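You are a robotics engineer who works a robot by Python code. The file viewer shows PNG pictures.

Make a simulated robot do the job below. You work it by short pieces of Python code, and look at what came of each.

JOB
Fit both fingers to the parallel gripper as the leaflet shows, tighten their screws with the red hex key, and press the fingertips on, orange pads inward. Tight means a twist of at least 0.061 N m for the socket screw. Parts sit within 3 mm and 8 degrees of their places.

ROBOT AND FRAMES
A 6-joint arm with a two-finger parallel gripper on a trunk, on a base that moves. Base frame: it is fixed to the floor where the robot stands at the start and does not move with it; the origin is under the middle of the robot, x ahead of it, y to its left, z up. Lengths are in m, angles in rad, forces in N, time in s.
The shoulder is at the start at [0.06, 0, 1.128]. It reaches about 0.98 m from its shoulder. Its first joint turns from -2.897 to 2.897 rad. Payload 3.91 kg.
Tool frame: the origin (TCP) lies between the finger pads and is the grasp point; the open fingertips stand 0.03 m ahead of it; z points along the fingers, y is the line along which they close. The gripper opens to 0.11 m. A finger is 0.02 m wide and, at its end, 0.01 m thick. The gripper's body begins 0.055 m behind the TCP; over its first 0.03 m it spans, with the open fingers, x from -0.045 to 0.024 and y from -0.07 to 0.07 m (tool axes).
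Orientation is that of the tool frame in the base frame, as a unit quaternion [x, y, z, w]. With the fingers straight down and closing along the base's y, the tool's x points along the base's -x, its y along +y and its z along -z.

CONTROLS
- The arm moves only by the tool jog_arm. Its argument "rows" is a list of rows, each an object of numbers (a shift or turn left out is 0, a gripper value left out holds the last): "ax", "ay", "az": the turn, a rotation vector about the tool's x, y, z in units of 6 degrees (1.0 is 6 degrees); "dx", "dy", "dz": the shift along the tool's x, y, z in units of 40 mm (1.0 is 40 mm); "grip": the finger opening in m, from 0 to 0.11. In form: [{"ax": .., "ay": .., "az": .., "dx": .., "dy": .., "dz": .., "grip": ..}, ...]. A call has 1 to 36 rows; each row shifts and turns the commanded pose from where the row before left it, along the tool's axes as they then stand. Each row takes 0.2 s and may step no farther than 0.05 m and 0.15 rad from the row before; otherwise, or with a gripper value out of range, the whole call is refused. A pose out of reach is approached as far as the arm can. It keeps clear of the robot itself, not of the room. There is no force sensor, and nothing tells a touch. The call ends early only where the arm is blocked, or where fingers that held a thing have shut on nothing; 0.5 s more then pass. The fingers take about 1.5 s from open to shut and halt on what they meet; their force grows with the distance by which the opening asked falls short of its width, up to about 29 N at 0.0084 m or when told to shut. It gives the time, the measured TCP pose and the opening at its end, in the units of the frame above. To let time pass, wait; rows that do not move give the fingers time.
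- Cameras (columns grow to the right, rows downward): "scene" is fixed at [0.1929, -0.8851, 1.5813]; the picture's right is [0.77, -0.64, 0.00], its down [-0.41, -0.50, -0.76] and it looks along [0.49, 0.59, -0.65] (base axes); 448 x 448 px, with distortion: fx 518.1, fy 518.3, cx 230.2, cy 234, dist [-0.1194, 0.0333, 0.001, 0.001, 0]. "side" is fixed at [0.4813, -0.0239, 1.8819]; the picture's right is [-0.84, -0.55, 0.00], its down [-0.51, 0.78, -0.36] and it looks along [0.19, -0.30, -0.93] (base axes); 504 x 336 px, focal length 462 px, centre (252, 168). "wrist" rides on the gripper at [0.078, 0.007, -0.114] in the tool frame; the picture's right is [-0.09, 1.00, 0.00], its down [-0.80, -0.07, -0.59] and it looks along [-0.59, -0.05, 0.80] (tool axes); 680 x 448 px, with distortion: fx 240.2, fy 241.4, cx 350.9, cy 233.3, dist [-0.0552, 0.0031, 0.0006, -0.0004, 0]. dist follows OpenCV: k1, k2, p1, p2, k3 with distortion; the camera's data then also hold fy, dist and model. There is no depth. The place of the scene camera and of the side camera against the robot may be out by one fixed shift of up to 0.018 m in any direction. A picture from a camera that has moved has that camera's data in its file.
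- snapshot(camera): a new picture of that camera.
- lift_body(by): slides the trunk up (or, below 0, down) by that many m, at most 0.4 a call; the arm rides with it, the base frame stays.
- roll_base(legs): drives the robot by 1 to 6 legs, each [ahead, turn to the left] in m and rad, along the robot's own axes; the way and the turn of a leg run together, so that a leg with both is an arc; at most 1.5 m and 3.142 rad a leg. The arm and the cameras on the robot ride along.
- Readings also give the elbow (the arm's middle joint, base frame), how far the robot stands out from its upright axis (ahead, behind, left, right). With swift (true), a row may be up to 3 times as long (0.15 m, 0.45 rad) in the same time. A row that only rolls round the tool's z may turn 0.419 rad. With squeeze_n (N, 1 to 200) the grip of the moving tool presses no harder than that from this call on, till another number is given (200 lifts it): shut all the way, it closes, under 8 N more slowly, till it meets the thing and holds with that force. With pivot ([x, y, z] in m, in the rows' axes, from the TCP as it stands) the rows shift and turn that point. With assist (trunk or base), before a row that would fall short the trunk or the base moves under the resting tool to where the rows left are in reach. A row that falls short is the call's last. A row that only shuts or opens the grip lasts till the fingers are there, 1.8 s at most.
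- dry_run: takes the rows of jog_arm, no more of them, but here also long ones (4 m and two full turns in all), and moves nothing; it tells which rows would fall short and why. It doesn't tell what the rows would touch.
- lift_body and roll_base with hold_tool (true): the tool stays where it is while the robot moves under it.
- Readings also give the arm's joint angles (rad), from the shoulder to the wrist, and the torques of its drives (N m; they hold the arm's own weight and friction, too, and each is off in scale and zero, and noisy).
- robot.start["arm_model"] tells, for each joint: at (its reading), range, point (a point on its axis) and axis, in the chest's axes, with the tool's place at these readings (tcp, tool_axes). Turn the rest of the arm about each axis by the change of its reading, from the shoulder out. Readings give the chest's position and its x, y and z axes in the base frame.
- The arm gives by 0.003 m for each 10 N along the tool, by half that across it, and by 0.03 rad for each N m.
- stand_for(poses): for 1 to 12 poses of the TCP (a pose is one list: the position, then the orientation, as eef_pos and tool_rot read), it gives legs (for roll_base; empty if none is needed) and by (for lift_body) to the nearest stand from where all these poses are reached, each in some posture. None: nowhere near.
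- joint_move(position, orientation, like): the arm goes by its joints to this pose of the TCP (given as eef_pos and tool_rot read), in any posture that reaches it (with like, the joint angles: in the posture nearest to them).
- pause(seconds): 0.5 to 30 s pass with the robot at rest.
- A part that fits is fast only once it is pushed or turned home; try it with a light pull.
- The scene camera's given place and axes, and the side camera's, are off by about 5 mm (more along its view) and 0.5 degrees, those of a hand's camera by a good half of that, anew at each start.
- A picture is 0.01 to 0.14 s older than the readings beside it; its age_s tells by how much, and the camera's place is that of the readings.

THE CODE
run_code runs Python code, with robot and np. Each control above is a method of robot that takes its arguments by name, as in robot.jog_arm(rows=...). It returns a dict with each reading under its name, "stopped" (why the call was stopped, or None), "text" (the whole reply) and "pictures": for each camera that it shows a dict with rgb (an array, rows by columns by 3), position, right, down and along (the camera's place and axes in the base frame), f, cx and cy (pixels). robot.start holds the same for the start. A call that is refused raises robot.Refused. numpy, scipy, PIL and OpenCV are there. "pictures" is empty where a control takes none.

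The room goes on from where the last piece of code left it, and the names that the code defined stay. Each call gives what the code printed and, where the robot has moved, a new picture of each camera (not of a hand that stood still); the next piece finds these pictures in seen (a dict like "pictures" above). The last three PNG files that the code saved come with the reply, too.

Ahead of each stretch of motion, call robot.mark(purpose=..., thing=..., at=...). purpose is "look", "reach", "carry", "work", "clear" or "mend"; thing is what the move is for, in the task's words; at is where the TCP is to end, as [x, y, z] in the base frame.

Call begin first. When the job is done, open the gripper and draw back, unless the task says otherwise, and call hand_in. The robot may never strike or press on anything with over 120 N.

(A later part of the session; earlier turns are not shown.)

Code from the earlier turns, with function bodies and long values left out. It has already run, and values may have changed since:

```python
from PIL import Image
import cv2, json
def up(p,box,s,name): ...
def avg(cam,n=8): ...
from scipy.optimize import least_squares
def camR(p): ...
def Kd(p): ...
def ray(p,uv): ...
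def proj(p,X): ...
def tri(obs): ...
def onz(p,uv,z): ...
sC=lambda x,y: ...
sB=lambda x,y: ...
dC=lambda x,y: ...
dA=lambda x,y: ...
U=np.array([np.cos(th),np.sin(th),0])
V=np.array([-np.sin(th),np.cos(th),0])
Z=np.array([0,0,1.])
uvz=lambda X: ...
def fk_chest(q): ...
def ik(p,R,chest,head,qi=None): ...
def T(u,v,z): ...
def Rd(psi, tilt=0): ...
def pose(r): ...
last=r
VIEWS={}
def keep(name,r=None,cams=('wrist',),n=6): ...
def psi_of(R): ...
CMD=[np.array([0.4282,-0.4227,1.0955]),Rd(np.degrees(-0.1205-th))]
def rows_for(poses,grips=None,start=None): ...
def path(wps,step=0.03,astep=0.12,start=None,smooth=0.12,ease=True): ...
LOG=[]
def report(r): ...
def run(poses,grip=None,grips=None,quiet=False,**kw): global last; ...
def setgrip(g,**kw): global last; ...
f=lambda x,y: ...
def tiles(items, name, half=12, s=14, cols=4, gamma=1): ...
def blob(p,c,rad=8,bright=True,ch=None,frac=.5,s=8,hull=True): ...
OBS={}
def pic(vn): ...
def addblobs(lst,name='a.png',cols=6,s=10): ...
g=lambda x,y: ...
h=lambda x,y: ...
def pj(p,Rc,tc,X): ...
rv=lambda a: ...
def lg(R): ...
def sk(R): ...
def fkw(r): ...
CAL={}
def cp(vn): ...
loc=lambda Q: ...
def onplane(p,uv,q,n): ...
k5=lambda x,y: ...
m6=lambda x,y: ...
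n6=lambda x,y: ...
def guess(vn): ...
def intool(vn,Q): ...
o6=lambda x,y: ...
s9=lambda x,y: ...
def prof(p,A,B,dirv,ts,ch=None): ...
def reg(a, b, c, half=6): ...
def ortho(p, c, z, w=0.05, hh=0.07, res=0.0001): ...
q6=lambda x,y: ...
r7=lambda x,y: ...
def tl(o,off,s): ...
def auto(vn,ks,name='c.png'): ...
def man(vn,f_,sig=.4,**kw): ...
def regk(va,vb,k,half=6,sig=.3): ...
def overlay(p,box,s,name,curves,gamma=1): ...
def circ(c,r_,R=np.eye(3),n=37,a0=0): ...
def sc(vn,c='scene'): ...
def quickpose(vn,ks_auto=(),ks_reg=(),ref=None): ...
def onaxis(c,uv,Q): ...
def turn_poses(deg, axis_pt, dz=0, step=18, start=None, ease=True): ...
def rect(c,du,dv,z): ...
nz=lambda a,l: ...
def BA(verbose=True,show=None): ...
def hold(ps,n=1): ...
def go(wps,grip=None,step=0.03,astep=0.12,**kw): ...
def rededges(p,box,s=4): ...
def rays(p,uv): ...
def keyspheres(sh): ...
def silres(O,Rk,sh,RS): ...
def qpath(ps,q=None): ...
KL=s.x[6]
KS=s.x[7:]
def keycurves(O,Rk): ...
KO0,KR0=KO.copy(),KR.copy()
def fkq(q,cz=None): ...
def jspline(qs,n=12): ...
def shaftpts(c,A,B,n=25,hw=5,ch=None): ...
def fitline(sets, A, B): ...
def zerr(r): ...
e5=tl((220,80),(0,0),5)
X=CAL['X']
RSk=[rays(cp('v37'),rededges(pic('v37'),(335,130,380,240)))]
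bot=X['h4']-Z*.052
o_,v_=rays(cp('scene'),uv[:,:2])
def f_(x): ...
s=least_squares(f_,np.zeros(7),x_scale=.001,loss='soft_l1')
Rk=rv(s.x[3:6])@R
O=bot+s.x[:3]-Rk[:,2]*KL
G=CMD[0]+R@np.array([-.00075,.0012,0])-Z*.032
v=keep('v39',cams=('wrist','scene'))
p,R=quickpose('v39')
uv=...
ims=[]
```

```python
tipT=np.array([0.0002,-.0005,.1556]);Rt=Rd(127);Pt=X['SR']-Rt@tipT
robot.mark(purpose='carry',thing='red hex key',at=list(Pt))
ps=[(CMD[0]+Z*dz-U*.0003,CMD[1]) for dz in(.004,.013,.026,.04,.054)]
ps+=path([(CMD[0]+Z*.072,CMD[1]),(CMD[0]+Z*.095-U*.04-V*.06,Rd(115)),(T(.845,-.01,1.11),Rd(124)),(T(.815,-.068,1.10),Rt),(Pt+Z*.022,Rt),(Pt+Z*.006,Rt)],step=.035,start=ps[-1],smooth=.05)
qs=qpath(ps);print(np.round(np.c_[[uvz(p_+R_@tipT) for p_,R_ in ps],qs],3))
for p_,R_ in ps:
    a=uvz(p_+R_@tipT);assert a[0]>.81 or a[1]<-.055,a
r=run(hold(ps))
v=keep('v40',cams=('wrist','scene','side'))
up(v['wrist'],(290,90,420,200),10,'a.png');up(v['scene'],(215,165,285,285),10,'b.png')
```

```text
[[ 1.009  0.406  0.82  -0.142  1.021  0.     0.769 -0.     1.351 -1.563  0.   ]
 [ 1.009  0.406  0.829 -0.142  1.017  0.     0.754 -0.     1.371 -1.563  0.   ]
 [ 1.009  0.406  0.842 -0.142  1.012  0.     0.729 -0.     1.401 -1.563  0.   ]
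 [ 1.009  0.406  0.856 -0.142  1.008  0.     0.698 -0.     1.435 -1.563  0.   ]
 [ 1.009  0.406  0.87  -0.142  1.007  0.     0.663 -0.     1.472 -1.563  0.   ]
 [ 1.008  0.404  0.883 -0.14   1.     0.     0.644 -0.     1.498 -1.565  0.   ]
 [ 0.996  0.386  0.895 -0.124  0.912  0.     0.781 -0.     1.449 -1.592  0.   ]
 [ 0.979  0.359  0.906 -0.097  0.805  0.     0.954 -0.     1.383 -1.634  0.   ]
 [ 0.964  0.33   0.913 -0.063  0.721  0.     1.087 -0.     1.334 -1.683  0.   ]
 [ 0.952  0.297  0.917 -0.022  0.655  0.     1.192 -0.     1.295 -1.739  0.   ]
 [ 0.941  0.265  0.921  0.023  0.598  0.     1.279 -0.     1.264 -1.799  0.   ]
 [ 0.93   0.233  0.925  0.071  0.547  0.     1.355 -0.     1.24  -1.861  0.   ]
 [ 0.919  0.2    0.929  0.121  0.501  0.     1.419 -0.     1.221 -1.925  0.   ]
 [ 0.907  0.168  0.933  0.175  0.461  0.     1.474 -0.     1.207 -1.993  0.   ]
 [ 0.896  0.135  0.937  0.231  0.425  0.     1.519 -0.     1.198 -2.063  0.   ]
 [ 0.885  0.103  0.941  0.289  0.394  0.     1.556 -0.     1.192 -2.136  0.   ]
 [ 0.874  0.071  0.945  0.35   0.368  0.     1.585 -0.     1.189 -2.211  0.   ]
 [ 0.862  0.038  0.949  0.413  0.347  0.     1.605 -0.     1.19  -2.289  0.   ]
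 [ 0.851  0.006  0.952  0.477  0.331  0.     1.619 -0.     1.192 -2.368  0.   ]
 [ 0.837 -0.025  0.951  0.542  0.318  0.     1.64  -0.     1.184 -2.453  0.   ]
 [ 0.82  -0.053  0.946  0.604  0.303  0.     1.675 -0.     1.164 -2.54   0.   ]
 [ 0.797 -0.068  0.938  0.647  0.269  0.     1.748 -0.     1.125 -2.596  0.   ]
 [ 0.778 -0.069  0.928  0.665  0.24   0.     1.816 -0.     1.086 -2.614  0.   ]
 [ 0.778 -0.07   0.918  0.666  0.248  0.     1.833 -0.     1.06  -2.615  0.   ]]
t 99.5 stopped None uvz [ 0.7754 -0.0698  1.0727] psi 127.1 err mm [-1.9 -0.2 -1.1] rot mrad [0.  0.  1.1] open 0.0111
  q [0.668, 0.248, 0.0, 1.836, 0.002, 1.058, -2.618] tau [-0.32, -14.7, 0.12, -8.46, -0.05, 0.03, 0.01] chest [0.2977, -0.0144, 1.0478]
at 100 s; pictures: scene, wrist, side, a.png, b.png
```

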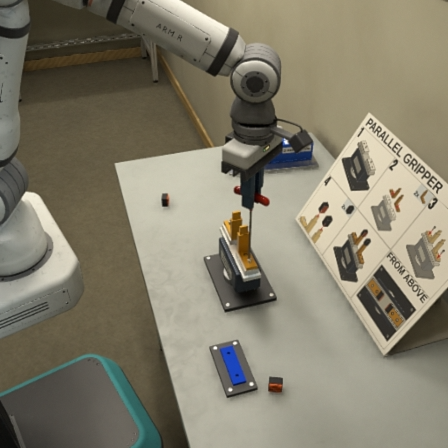

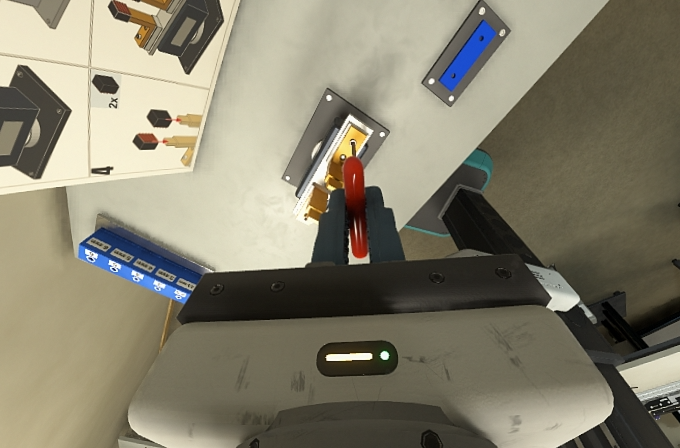

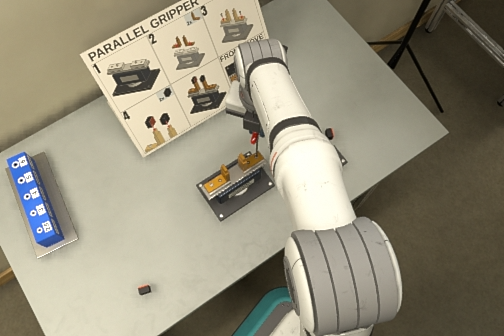

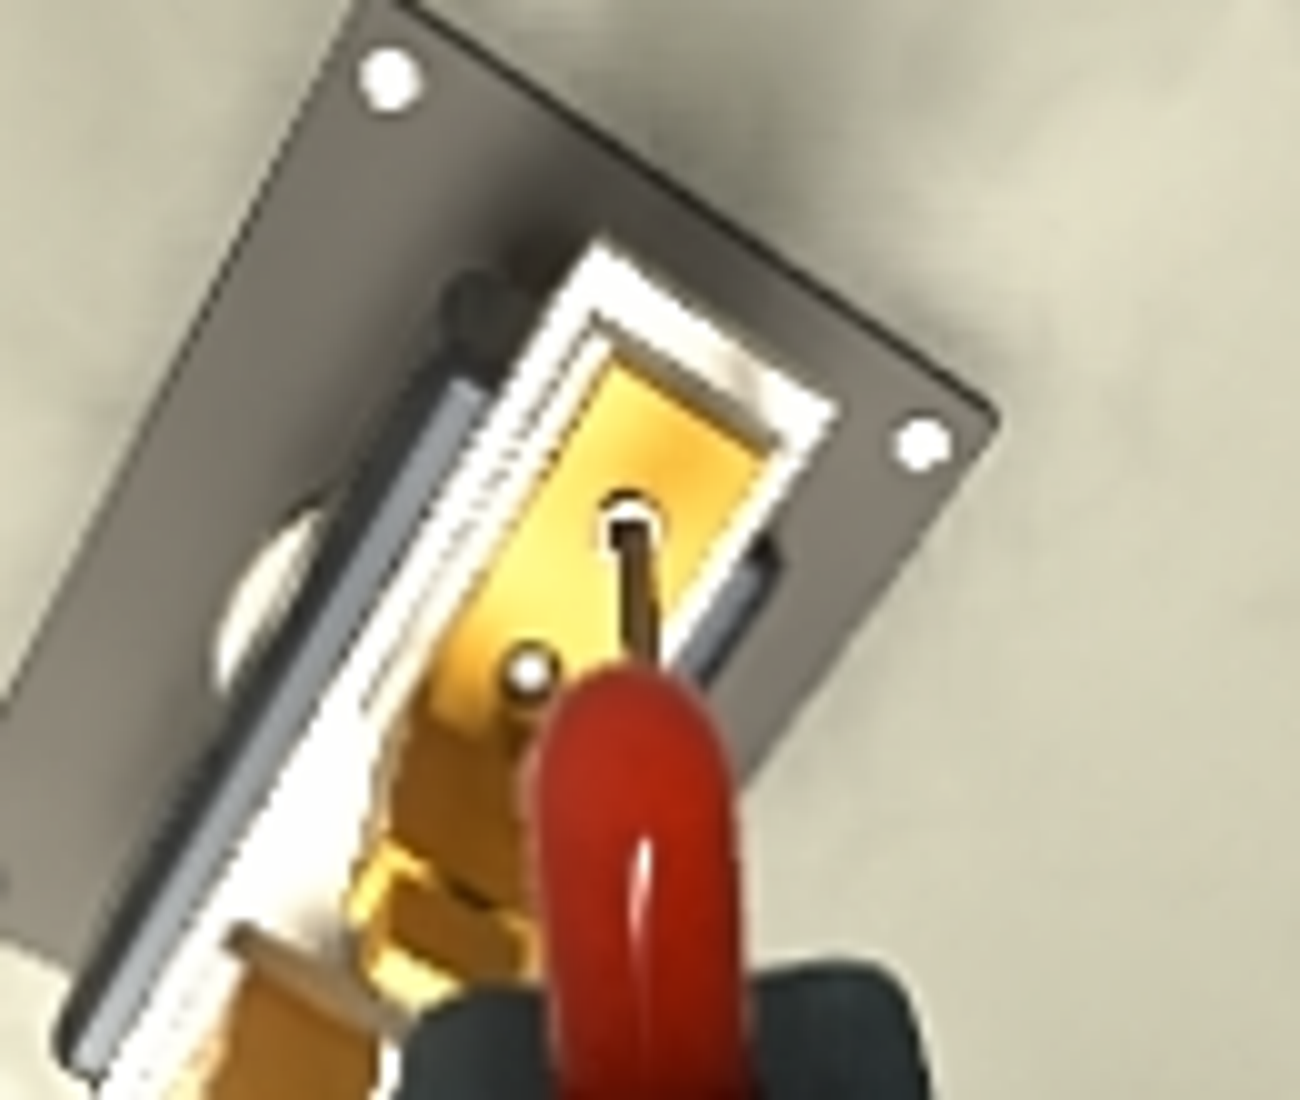

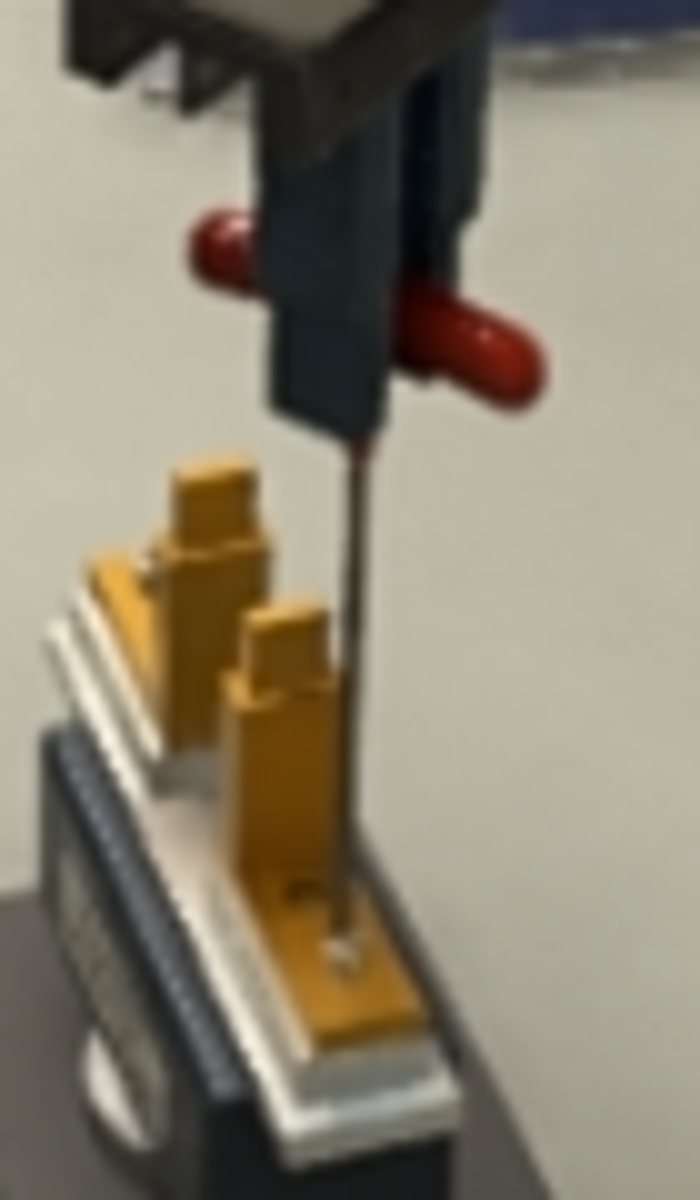

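```python
f10=tl((290,90),(0,0),10)
auto('v40',['plate2','plate3','plate4','sp1','sp2','sp3','sp4']);man('v40',f10,.15,pinR=(530,669));man('v40',f10,.3,rR_of=(599,240),rR_on=(842,408))
p,R=quickpose('v40')
BG={'scene':VIEWS['v39']['scene']['rgb'],'side':VIEWS['v33']['side']['rgb']}
def ratio(vn,c='scene'):
    q=cp(c);a=VIEWS[vn][c]['rgb'][...,0];b=BG[c][...,0];q['rgb']=np.repeat((200*(a-55)/np.maximum(b-55,25))[...,None],3,2);return q
A=p+R@np.array([.0002,-.0002,.0104]);B=p+R@tipT;dd=(B-A)/KL
s1=shaftpts(ratio('v40'),A+dd*.04,A+dd*.135,n=40,hw=3);s2=shaftpts(ratio('v40','side'),A+dd*.05,A+dd*.13,n=15,hw=3);s3=shaftpts(cp('v40'),A+dd*.112,A+dd*.136,n=8,hw=4,ch=0)
print(s2[:,2],s3[:,2])
for st in ([(cp('scene'),s1),(cp('v40'),s3)],[(cp('scene'),s1),(cp('side'),s2)],[(cp('scene'),s1),(cp('side'),s2),(cp('v40'),s3)]):
    a,b,e=fitline(st,A,B);print(uvz(a),uvz(b),round(e,2),intool('v40',a)*1e3,intool('v40',b)*1e3)
print('model',uvz(A),uvz(B),'SR',uvz(X['SR']),uvz(X['holeR']))
cur=[circ(X['SR'],.00425),circ(b,.0023,R,7),np.array([a,b])]
overlay(cp('v40'),(335,125,375,165),26,'a.png',cur);overlay(sc('v40'),(235,225,265,270),26,'b.png',cur);overlay(sc('v40','side'),(240,130,275,170),26,'c.png',cur)
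```

```text
v40 pose [ 0.7761 -0.0704  1.0723] vs cmd mm [-1.15 -0.76 -1.51] mrad [ 1.2  0.5 -1.5] maxres 2.0
[3.0048 3.0245 2.8062 2.7837 2.1256 1.7183 1.8874 1.9571 1.9101 1.9084 1.899  1.8622 2.2183 2.7292 2.5656] [3.3935 3.9003 4.0009 4.0833 3.968  3.6467 3.4821 3.244 ]
[ 0.7764 -0.0706  1.0619] [ 0.777  -0.069   0.9167] 0.08 [ 0.3428 -0.1776 10.4   ] [ -0.4079  -1.5555 155.5978]
[ 0.7773 -0.0682  1.0619] [ 0.7764 -0.0704  0.9167] 0.1 [-0.9981 -2.3166 10.3956] [  0.4352  -0.2104 155.6006]
[ 0.7768 -0.0695  1.0619] [ 0.7769 -0.0693  0.9167] 0.15 [-0.3219 -1.1342 10.3981] [ -0.1653  -1.2846 155.5984]
model [ 0.7763 -0.0704  1.0619] [ 0.7765 -0.0701  0.9167] SR [ 0.7777 -0.0695  0.9122] [ 0.7779 -0.0694  0.8963]
at 100 s; pictures: a.png, b.png, c.png
```

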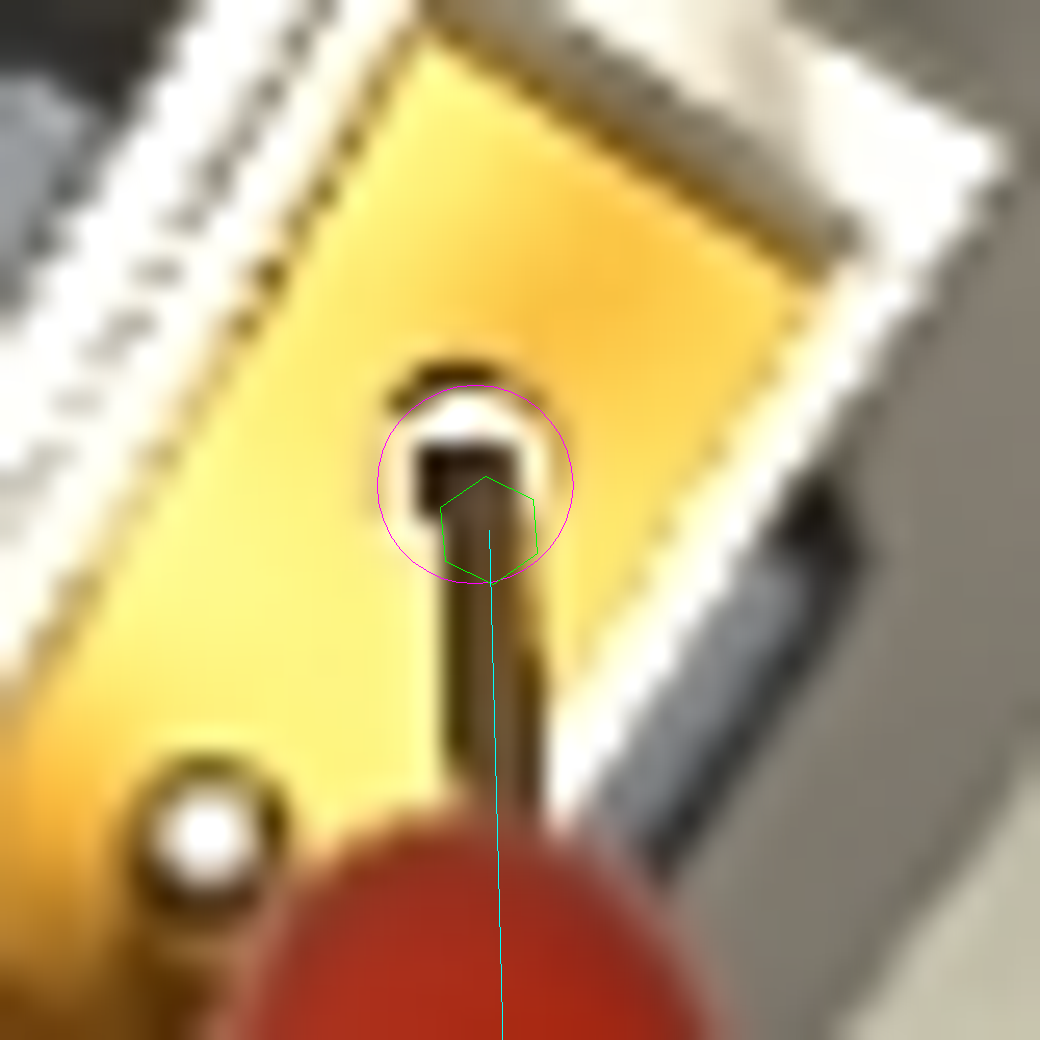

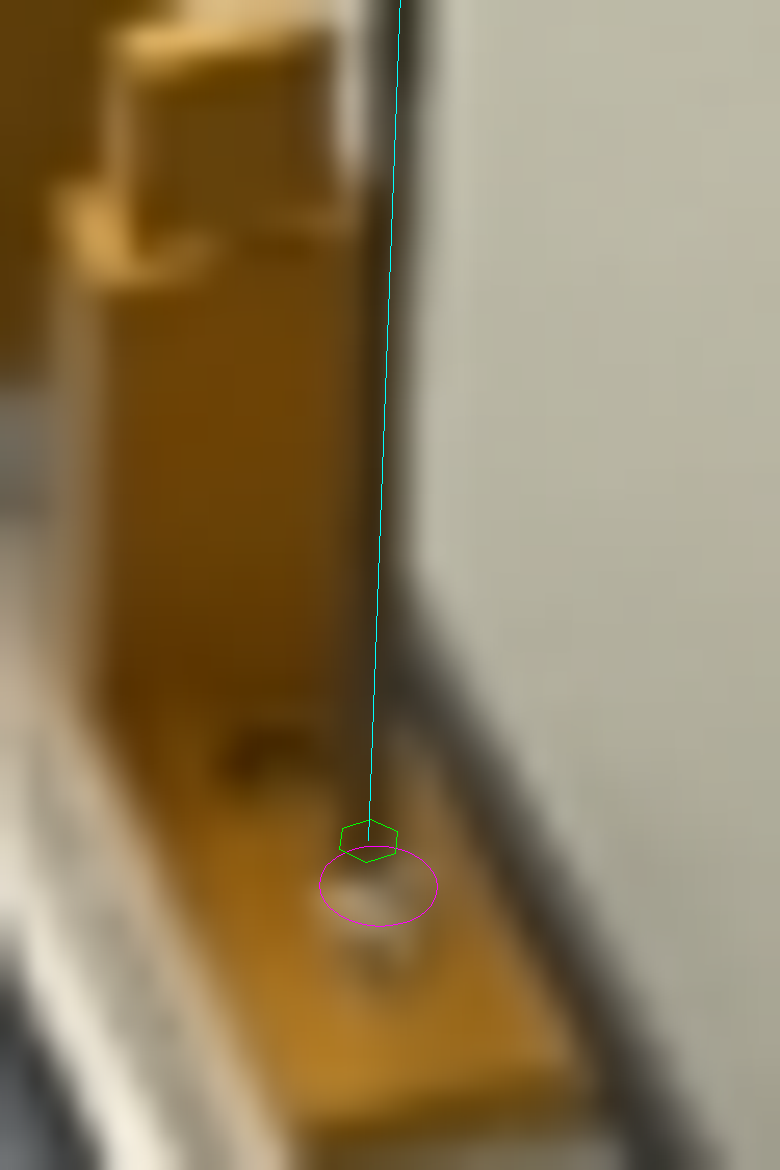

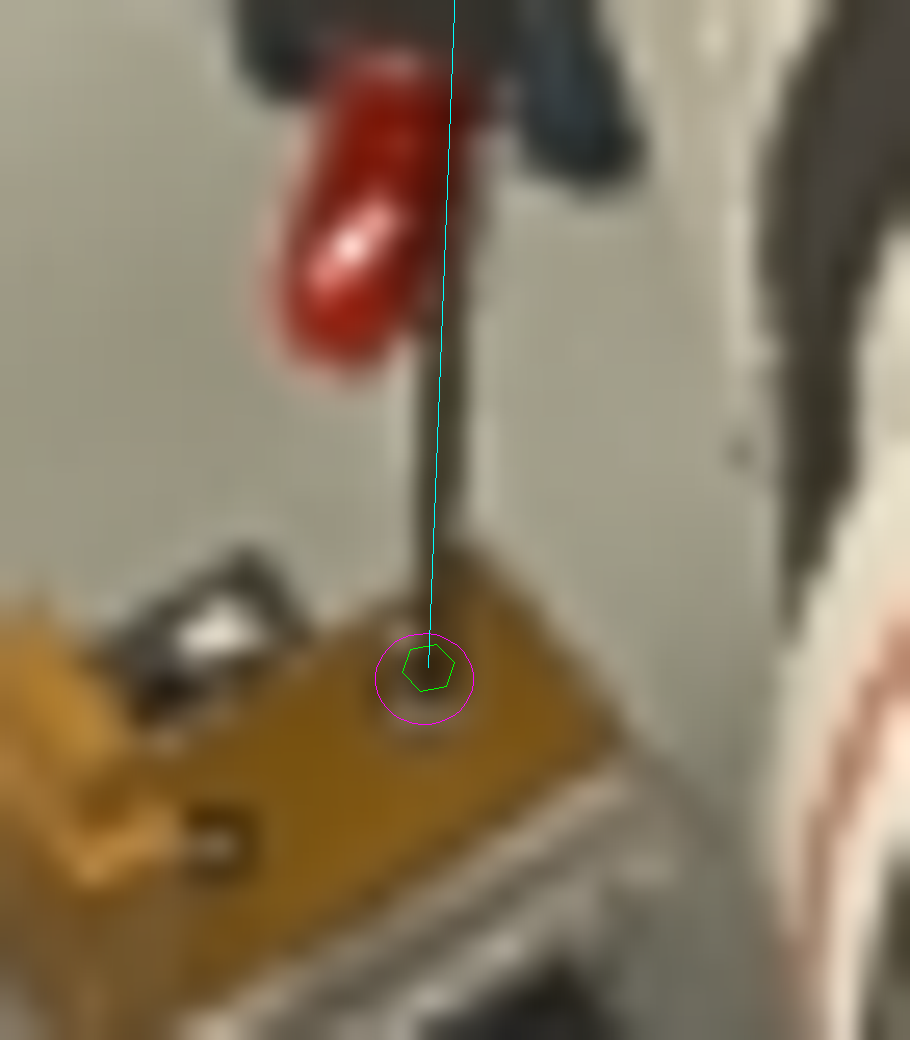

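```python
tipT=np.array([0,-.0009,.1556])
P0=CMD[0]+U*.0010;R0=CMD[1]
robot.mark(purpose='work',thing='right screw',at=list(P0-Z*.007))
r=run(hold([(P0-Z*dz,R0) for dz in(.001,.0025,.004,.0055,.0068)]))
NV=[40]
def keyview(S_,ks=('plate2','plate3','plate4','sp1','sp2','sp3','sp4'),show=True):
    NV[0]+=1;vn='v%d'%NV[0];v=keep(vn,cams=('wrist','scene'),n=4);v['contact']=True
    if ks: auto(vn,list(ks))
    p,R=quickpose(vn);t=p+R@tipT;print('tip',uvz(t),'rel mm',np.round(uvz(t-X[S_])*1e3,2))
    if show:
        cur=[circ(X[S_],.00425),circ(t,.0023,R,7),np.array([t,p+R@np.array([0,-.0002,.0104])])]
        overlay(cp(vn),(330,120,380,170),20,'a.png',cur);c_=np.round(proj(cp('scene'),X[S_])[0]).astype(int);overlay(sc(vn),(c_[0]-15,c_[1]-35,c_[0]+15,c_[1]+10),22,'b.png',cur)
        a_,b_=Image.open('a.png'),Image.open('b.png');o_=Image.new('RGB',(a_.width+b_.width,a_.height));o_.paste(a_,(0,0));o_.paste(b_,(a_.width,0));o_.save('a.png')
        import os;os.remove('b.png')
    return vn,p,R
keyview('SR')
```

```text
t 100.8 stopped None uvz [ 0.7758 -0.0704  1.0664] psi 127.1 err mm [-2.4 -0.7 -0.6] rot mrad [0.  0.  1.1] open 0.0111
  q [0.667, 0.258, 0.0, 1.841, 0.002, 1.044, -2.616] tau [0.03, -15.09, 0.21, -7.97, -0.06, -0.19, -0.01] chest [0.2975, -0.0142, 1.0478]
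v41 pose [ 0.777  -0.0703  1.0664] vs cmd mm [-1.23 -0.65 -0.64] mrad [ 1.   0.4 -2.1] maxres 2.1
tip [ 0.7776 -0.0696  0.9108] rel mm [-0.09 -0.1  -1.44]
at 101 s; pictures: scene, wrist, side, c.png, a.png
```

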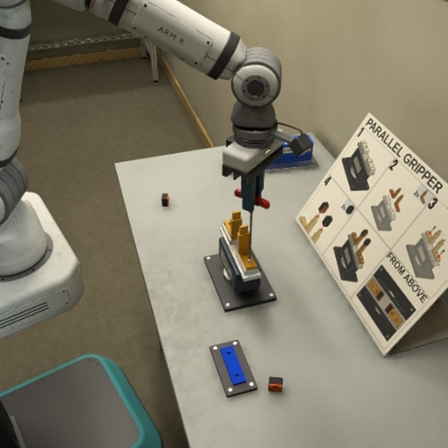

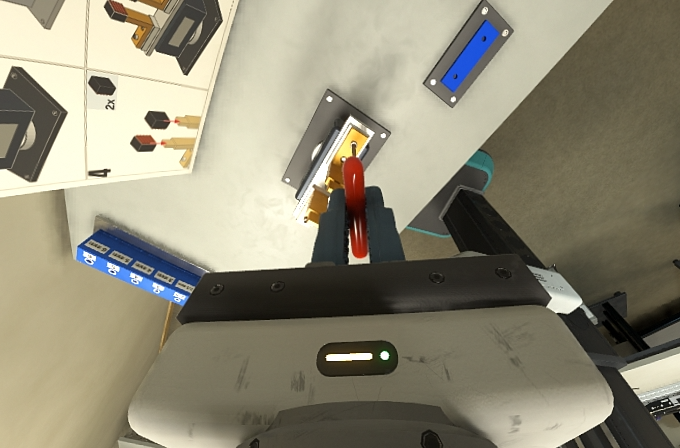

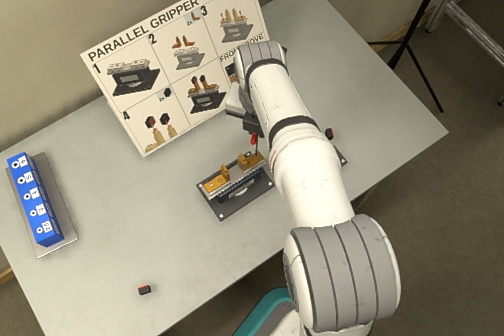

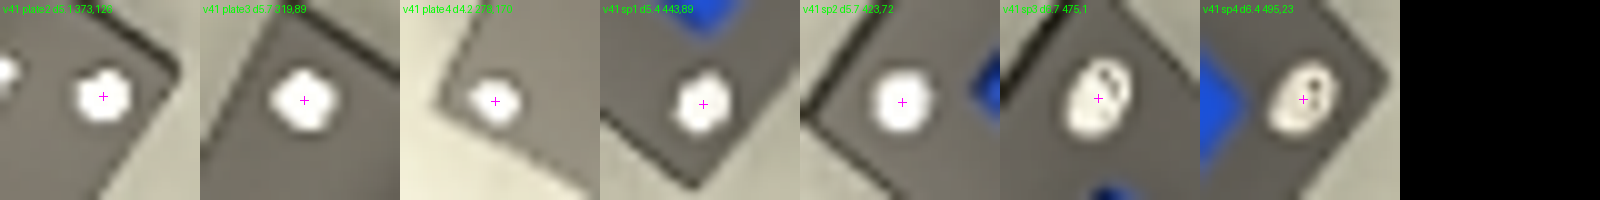

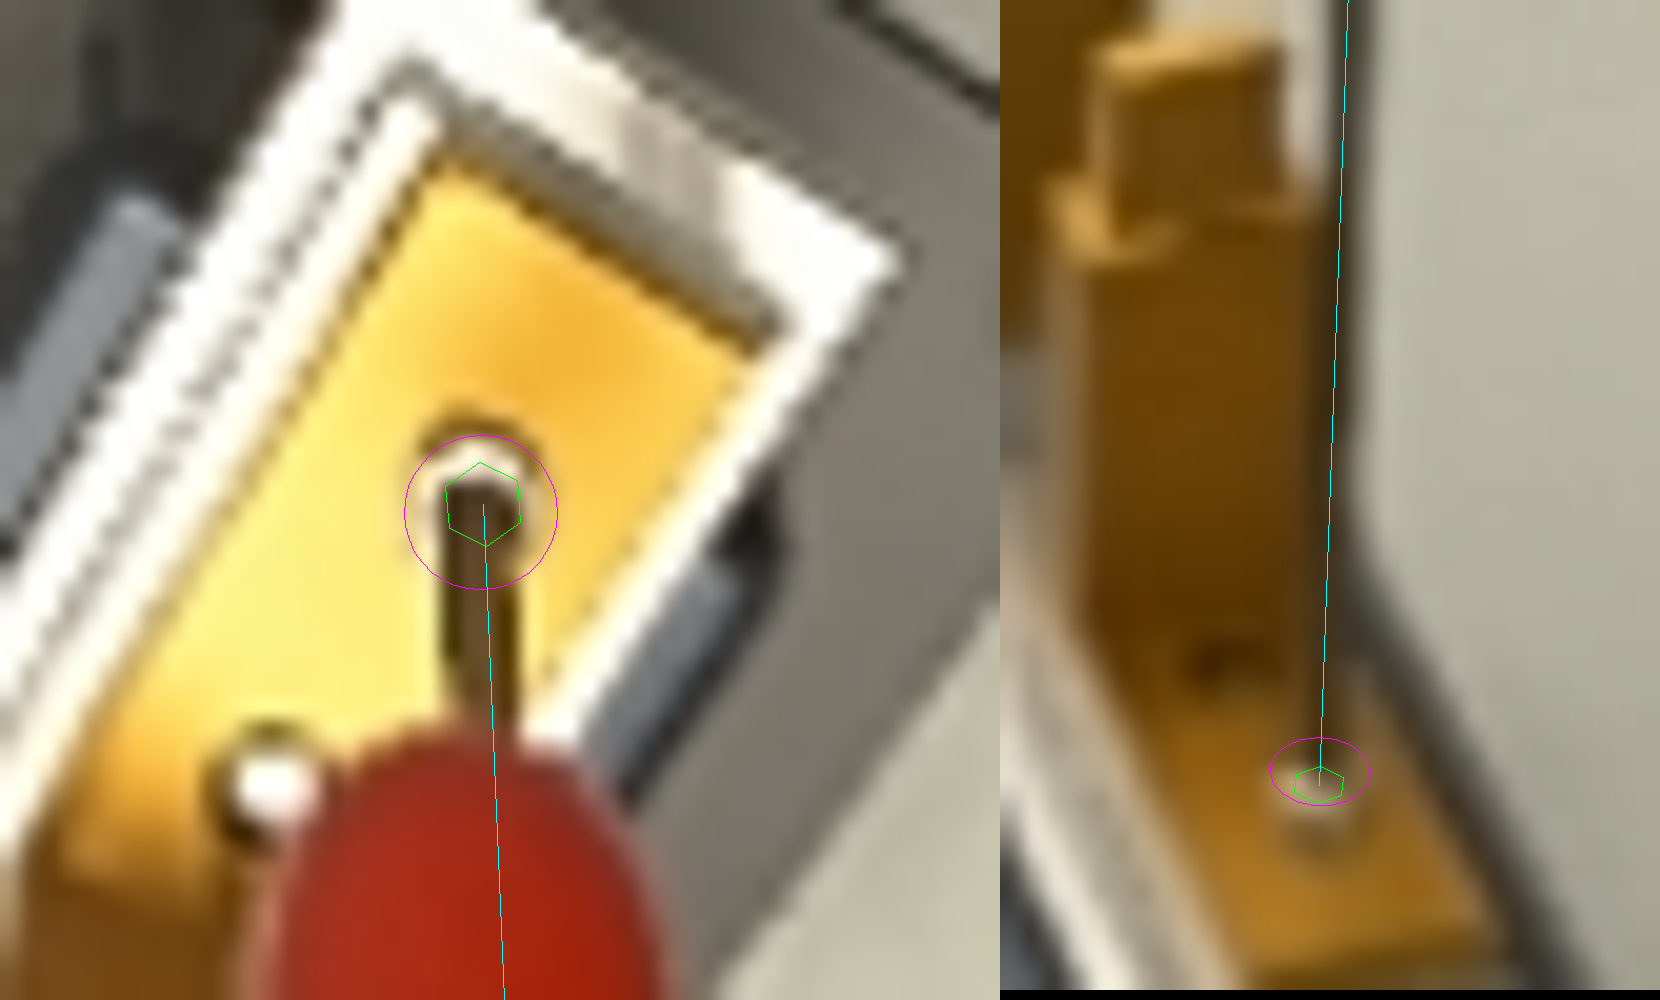

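```python
r=run(hold([(CMD[0]-Z*dz,CMD[1]) for dz in(.001,.0022)]))
keyview('SR')
```

```text
t 101.5 stopped None uvz [ 0.7757 -0.0703  1.0664] psi 127.1 err mm [-2.5 -0.7  1.6] rot mrad [ 1.4 -2.5  1.1] open 0.0111
  q [0.667, 0.258, 0.0, 1.841, 0.002, 1.042, -2.616] tau [0.16, -12.83, 0.09, -6.36, 0.04, -0.18, 0.02] chest [0.2973, -0.014, 1.0479]
v42 pose [ 0.7767 -0.0703  1.0664] vs cmd mm [-1.51 -0.63  1.59] mrad [ 1.  -1.  -2.1] maxres 2.1
tip [ 0.7776 -0.0696  0.9108] rel mm [-0.15 -0.08 -1.41]
at 102 s; pictures: scene, wrist, side, c.png, a.png
```

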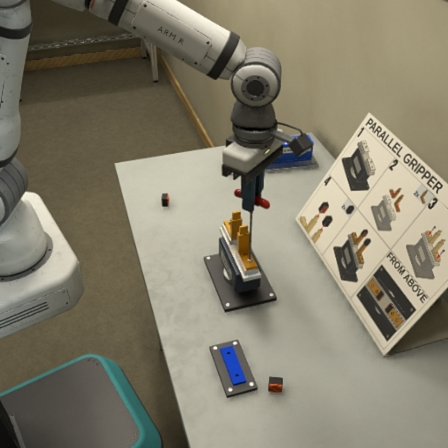

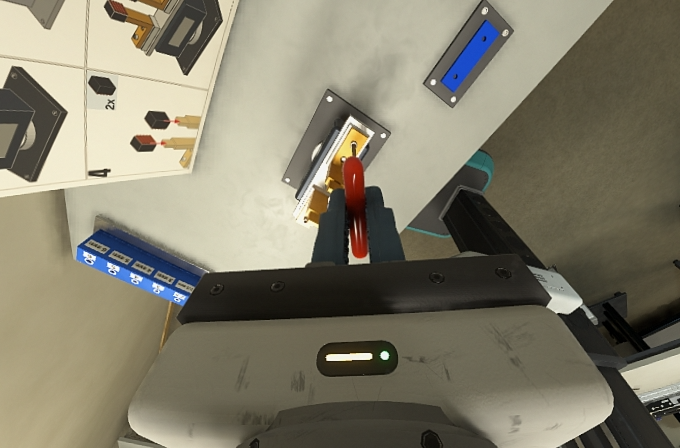

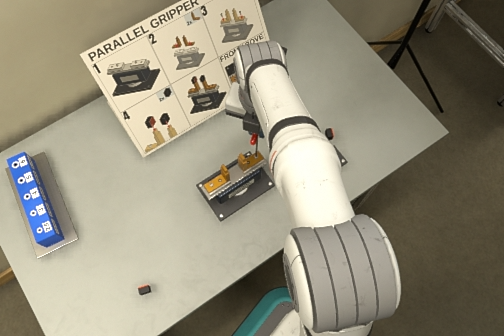

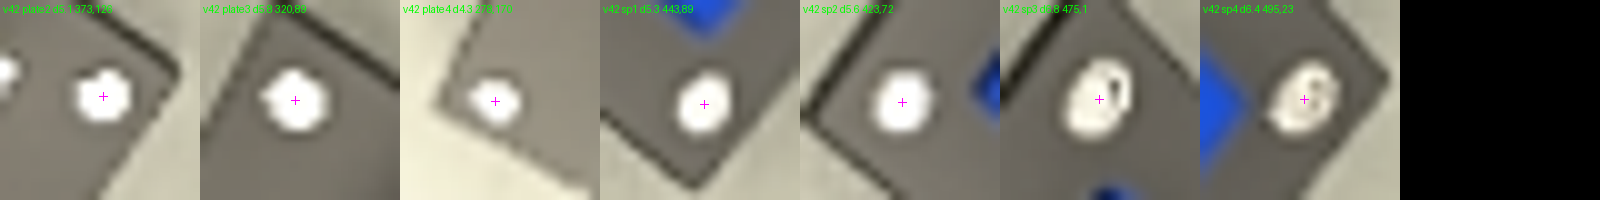

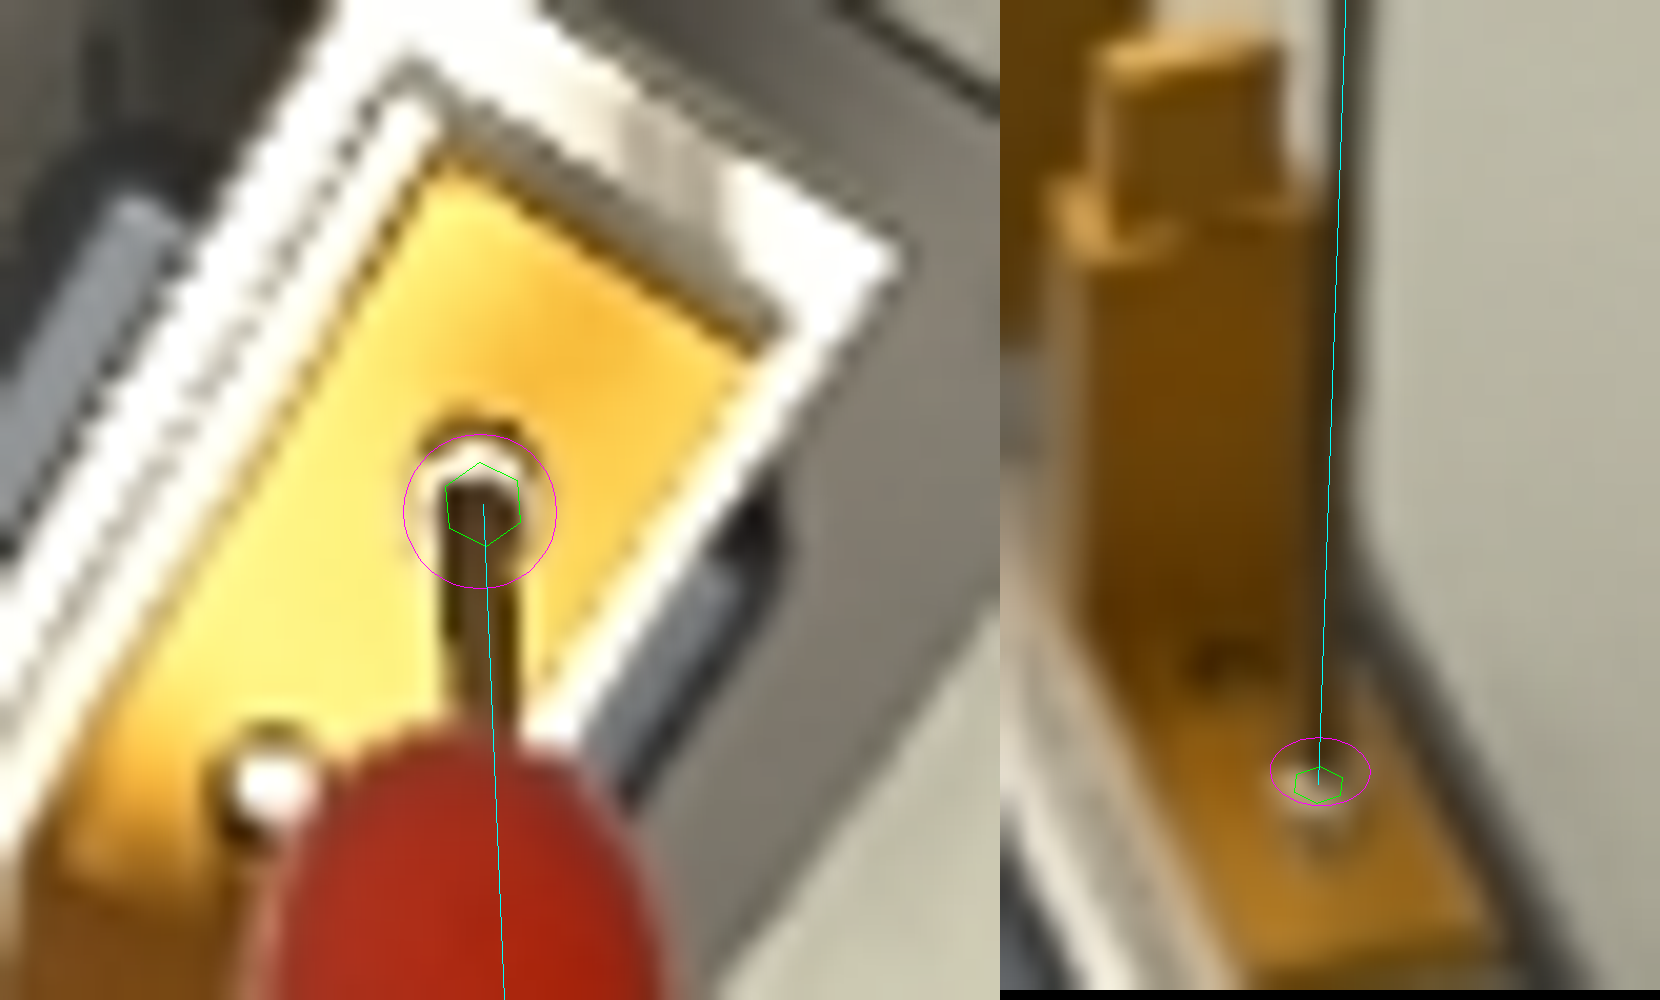

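```python
AXP=CMD[0]+CMD[1]@tipT
r=run(hold(turn_poses(60,AXP,dz=0,step=8)))
keyview('SR',('plate2','plate3','sp1','sp2'))
```

```text
t 103.7 stopped None uvz [ 0.7761 -0.0698  1.066 ] psi 66.9 err mm [-2.  -1.1  1.2] rot mrad [ 4.2 -4.3 -2.3] open 0.0111
  q [0.667, 0.255, 0.0, 1.847, 0.005, 1.038, -1.569] tau [0.31, -13.16, 0.16, -6.34, 0.08, -0.22, -0.15] chest [0.2973, -0.014, 1.0478]
Traceback (most recent call last):
  File "code72", line 4, in <module>
    keyview('SR',('plate2','plate3','sp1','sp2'))
    ~~~~~~~^^^^^^^^^^^^^^^^^^^^^^^^^^^^^^^^^^^^^^
  File "code70", line 9, in keyview
    if ks: auto(vn,list(ks))
           ~~~~^^^^^^^^^^^^^
  File "code31", line 6, in auto
    c,_=blob(pic(vn),c,rad,True,ch=0);lst.append((vn,k,c,rad))
        ~~~~^^^^^^^^^^^^^^^^^^^^^^^^^
  File "code10", line 27, in blob
    b=cv2.resize(a,None,fx=s,fy=s,interpolation=cv2.INTER_CUBIC)
cv2.error: OpenCV(4.12.0) /io/opencv/modules/imgproc/src/resize.cpp:4208: error: (-215:Assertion failed) !ssize.empty() in function 'resize'
at 104 s; pictures: scene, wrist, side
```

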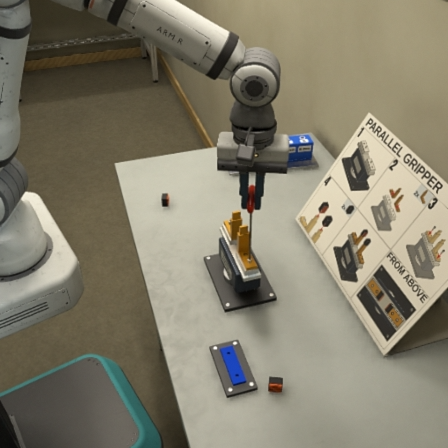

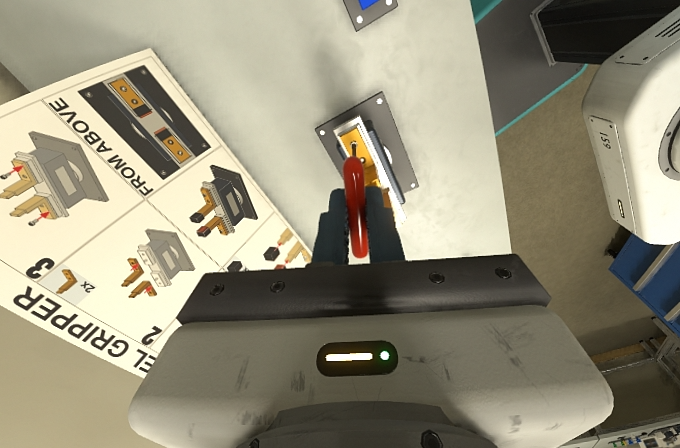

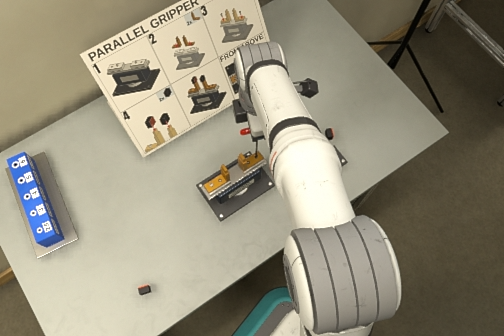

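```python
def auto2(vn,ks=('plate1','plate2','plate3','plate4','sp1','sp2','sp3','sp4')):
    g_=guess(vn);ok=[]
    for k in ks:
        Q=CAL['X'][k]
        if (Q-g_['position'])@g_['along']<.05: continue
        c=proj(g_,Q)[0];e=proj(g_,circ(Q,.0038,n=13));rad=int(np.ceil(np.linalg.norm(e-c,axis=1).max()*1.6));dia=2*np.sqrt(cv2.contourArea(e.astype(np.float32))/np.pi)
        if not(rad+3<c[0]<677-rad and rad+3<c[1]<245): continue
        try:
            c1,_=blob(pic(vn),c,rad,True,ch=0);c1,d=blob(pic(vn),c1,rad,True,ch=0)
        except Exception: continue
        if np.linalg.norm(c1-c)<2.2 and .88<d/dia<1.2: OBS[vn,k]=c1;ok.append(k)
    return ok
def keyview(S_,new=True,show=True,dzs=0):
    if new: NV[0]+=1
    vn='v%d'%NV[0]
    if new: v=keep(vn,cams=('wrist','scene'),n=4);v['contact']=True
    print(len(auto2(vn)),'marks',end=' ')
    p,R=quickpose(vn);t=p+R@tipT;print('   tip rel mm',np.round(uvz(t-X[S_])*1e3,2))
    if show:
        cur=[circ(X[S_]+Z*dzs,.00425),circ(t,.0023,R,7),np.array([t,p+R@np.array([0,-.0002,.0104])])]
        overlay(cp(vn),(335,125,375,165),18,'a.png',cur);c_=np.round(proj(cp('scene'),X[S_])[0]).astype(int);overlay(sc(vn),(c_[0]-15,c_[1]-30,c_[0]+15,c_[1]+10),18,'/tmp/b.png',cur)
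        a_,b_=Image.open('a.png'),Image.open('/tmp/b.png');o_=Image.new('RGB',(a_.width+b_.width,a_.height));o_.paste(a_,(0,0));o_.paste(b_,(a_.width,0));o_.save('a.png')
    return vn,p,R
keyview('SR',new=False,show=False)
r=run(hold(turn_poses(245,AXP,dz=-.0004,step=18)))
keyview('SR')
```

```text
4 marks v43 pose [ 0.7763 -0.0696  1.0659] vs cmd mm [-1.85 -0.84  1.13] mrad [ 3.1 -3.1 -2. ] maxres 3.9
   tip rel mm [-0.16  0.04 -1.87]
t 107.0 stopped None uvz [ 0.7775 -0.0706  1.0652] psi 182.1 err mm [-1.5 -0.6  0.8] rot mrad [3.9 0.8 0.9] open 0.0111
  q [0.668, 0.262, 0.0, 1.838, 0.003, 1.044, 2.704] tau [0.38, -13.27, 0.17, -6.52, 0.09, -0.27, -0.14] chest [0.2972, -0.014, 1.0478]
6 marks v44 pose [ 0.7786 -0.0717  1.0656] vs cmd mm [-0.41 -1.7   1.22] mrad [4.  0.4 5.4] maxres 5.6
   tip rel mm [ 0.71 -0.69 -2.18]
at 107 s; pictures: scene, wrist, side, b.png, a.png
```

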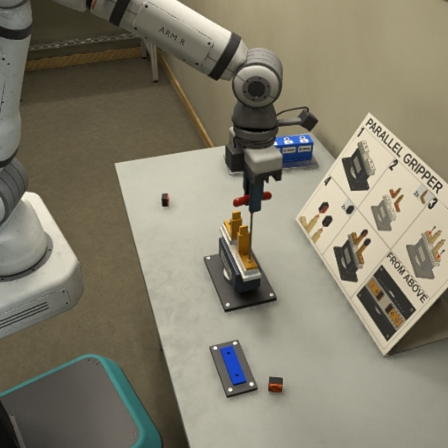

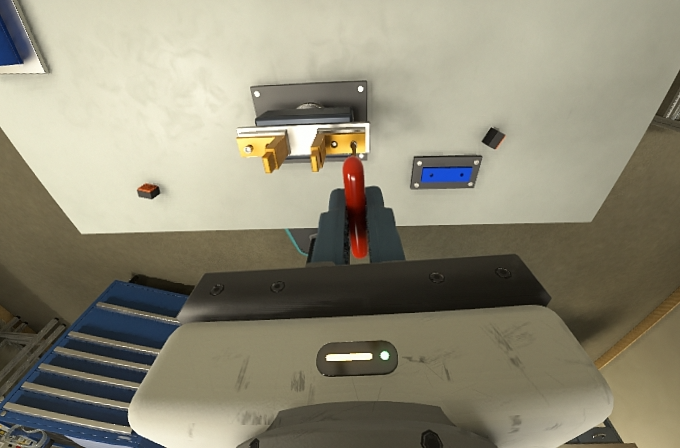

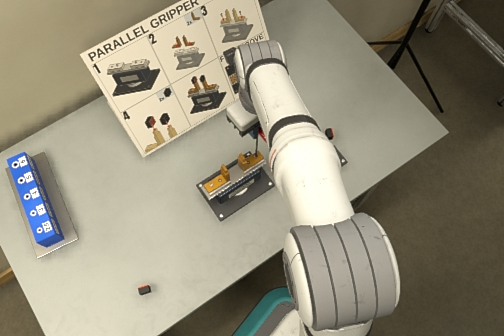

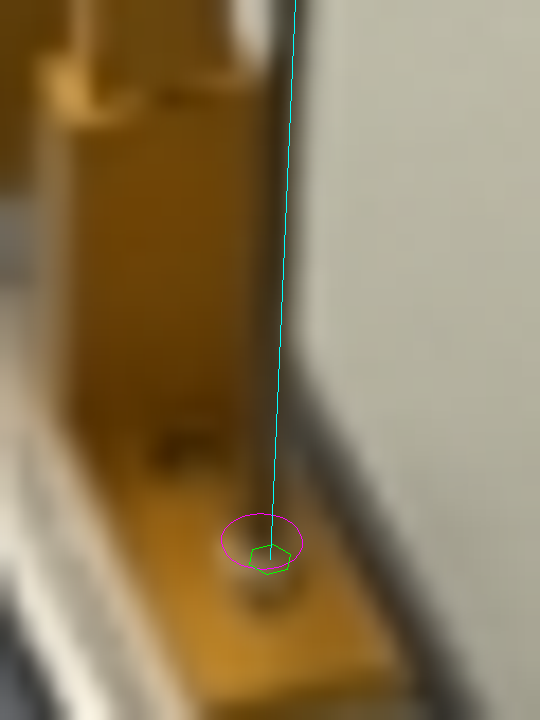

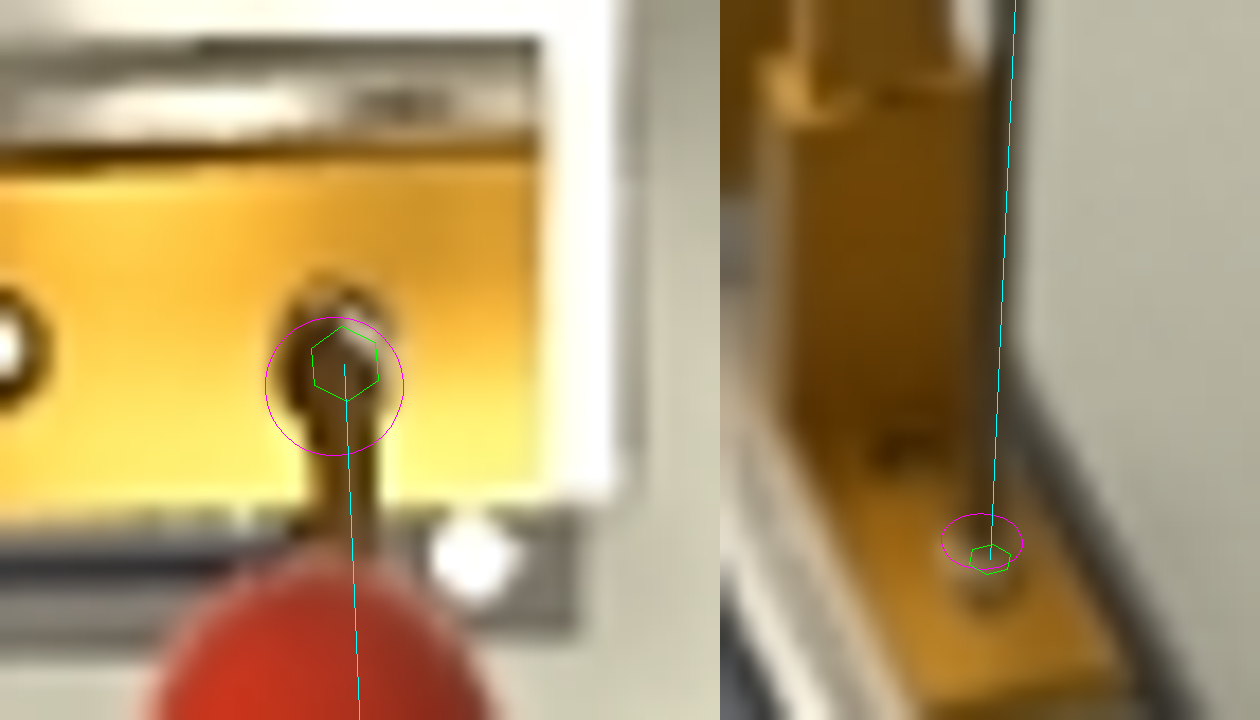

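```python
tipT[2]=.1565
s=robot.dry_run(rows=[{'dz':0}]);print([k for k in s],s['text'])
def taus(n=4):
    global last
    out=[]
    for i in range(n): last=robot.pause(seconds=.5);out.append(last['joint torques'])
    return np.array(out)
t_=taus(5);print(t_);report(last)
keyview('SR',show=False)
print([ (l[2]['joint torques'][6]) for l in LOG])
```

```text
['stopped', 'text', 'every row is in reach', 'pictures'] every row is in reach
[[  0.07 -13.06  -0.12  -6.88   0.12  -0.22  -0.04]
 [  0.31 -12.74   0.33  -6.44   0.11  -0.21  -0.05]
 [  0.22 -13.51   0.24  -7.36   0.08  -0.24  -0.05]
 [  0.61 -12.97   0.01  -7.08   0.1   -0.16  -0.08]
 [  0.36 -13.36  -0.25  -6.71   0.08  -0.19  -0.1 ]]
t 109.5 stopped None uvz [ 0.7775 -0.0706  1.0652] psi 181.9 err mm [-1.5 -0.6  0.8] rot mrad [ 3.9  0.8 -1.4] open 0.0111
  q [0.668, 0.262, 0.0, 1.838, 0.003, 1.044, 2.705] tau [0.36, -13.36, -0.25, -6.71, 0.08, -0.19, -0.1] chest [0.2973, -0.014, 1.0478]
6 marks v45 pose [ 0.7782 -0.0712  1.0656] vs cmd mm [-0.72 -1.22  1.18] mrad [ 3.7  1.  -2.4] maxres 1.8
   tip rel mm [ 0.32 -0.24 -3.12]
[-0.08, -0.08, 0.0, -0.02, -0.03, -0.01, -0.04, -0.1, -0.06, -0.06, -0.1, -0.03, -0.13, -0.11, -0.1, -0.05, -0.04, -0.08, 0.0, -0.12, -0.06, -0.03, -0.07, -0.05, -0.02, -0.04, -0.09, -0.11, -0.09, -0.05, -0.04, -0.01, -0.07, -0.09, -0.02, -0.1, -0.09, -0.04, -0.08, -0.01, -0.01, -0.07, -0.16, 0.0, -0.07, 0.02, -0.03, -0.03, -0.07, -0.05, 0.01, -0.01, 0.02, -0.15, -0.14]
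at 110 s; pictures: scene, wrist, side
```

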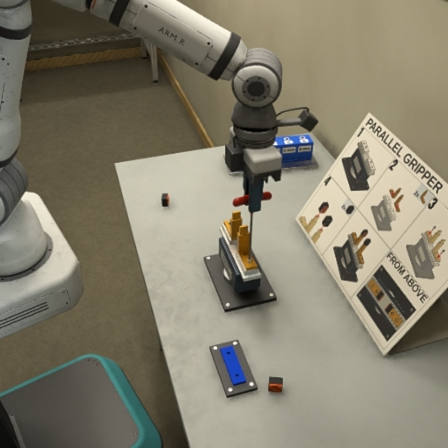

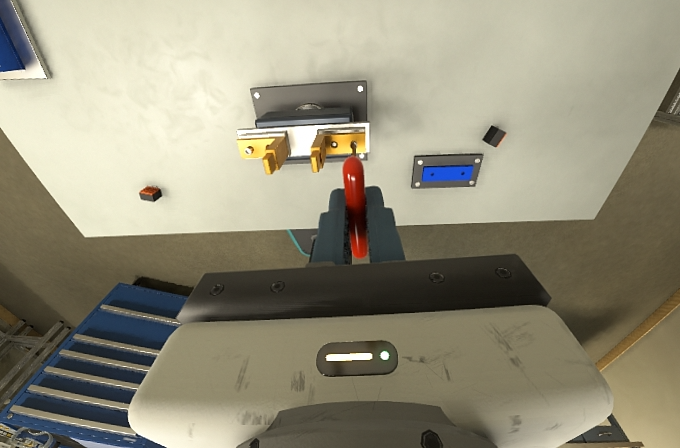

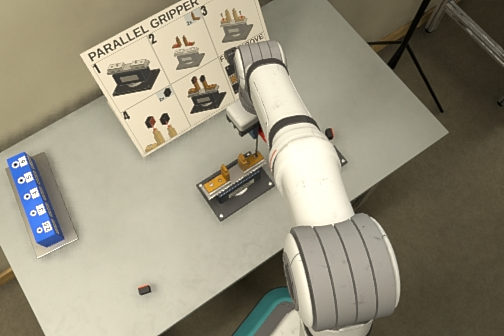

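```python
def rewind(deg,lift=.0062):
    ps=turn_poses(-2,AXP,dz=.003,step=30,ease=False);ps+=turn_poses(-1,AXP,dz=lift-.003,step=30,start=ps[-1],ease=False);ps+=[ps[-1]]
    ps+=turn_poses(-(deg-3-3),AXP,step=23,start=ps[-1]);ps+=turn_poses(-3,AXP,step=23,start=ps[-1],ease=False)
    return run(hold(ps))
r=rewind(305)
vn,p,R=keyview('SR',dzs=-.0007)
```

```text
t 113.5 stopped None uvz [ 0.7779 -0.072   1.0695] psi 127.0 err mm [-0.3 -2.4 -1.1] rot mrad [ 0.   0.  -0.1] open 0.0111
  q [0.668, 0.255, 0.0, 1.836, 0.0, 1.052, -2.615] tau [0.77, -15.18, 0.25, -8.4, 0.19, 0.04, -0.06] chest [0.2977, -0.0144, 1.0478]
7 marks v46 pose [ 0.7773 -0.0708  1.0699] vs cmd mm [-0.94 -1.16 -0.72] mrad [ 0.5  1.8 -3.5] maxres 2.3
   tip rel mm [-0.02 -0.68  1.18]
at 113 s; pictures: scene, wrist, side, b.png, a.png
```

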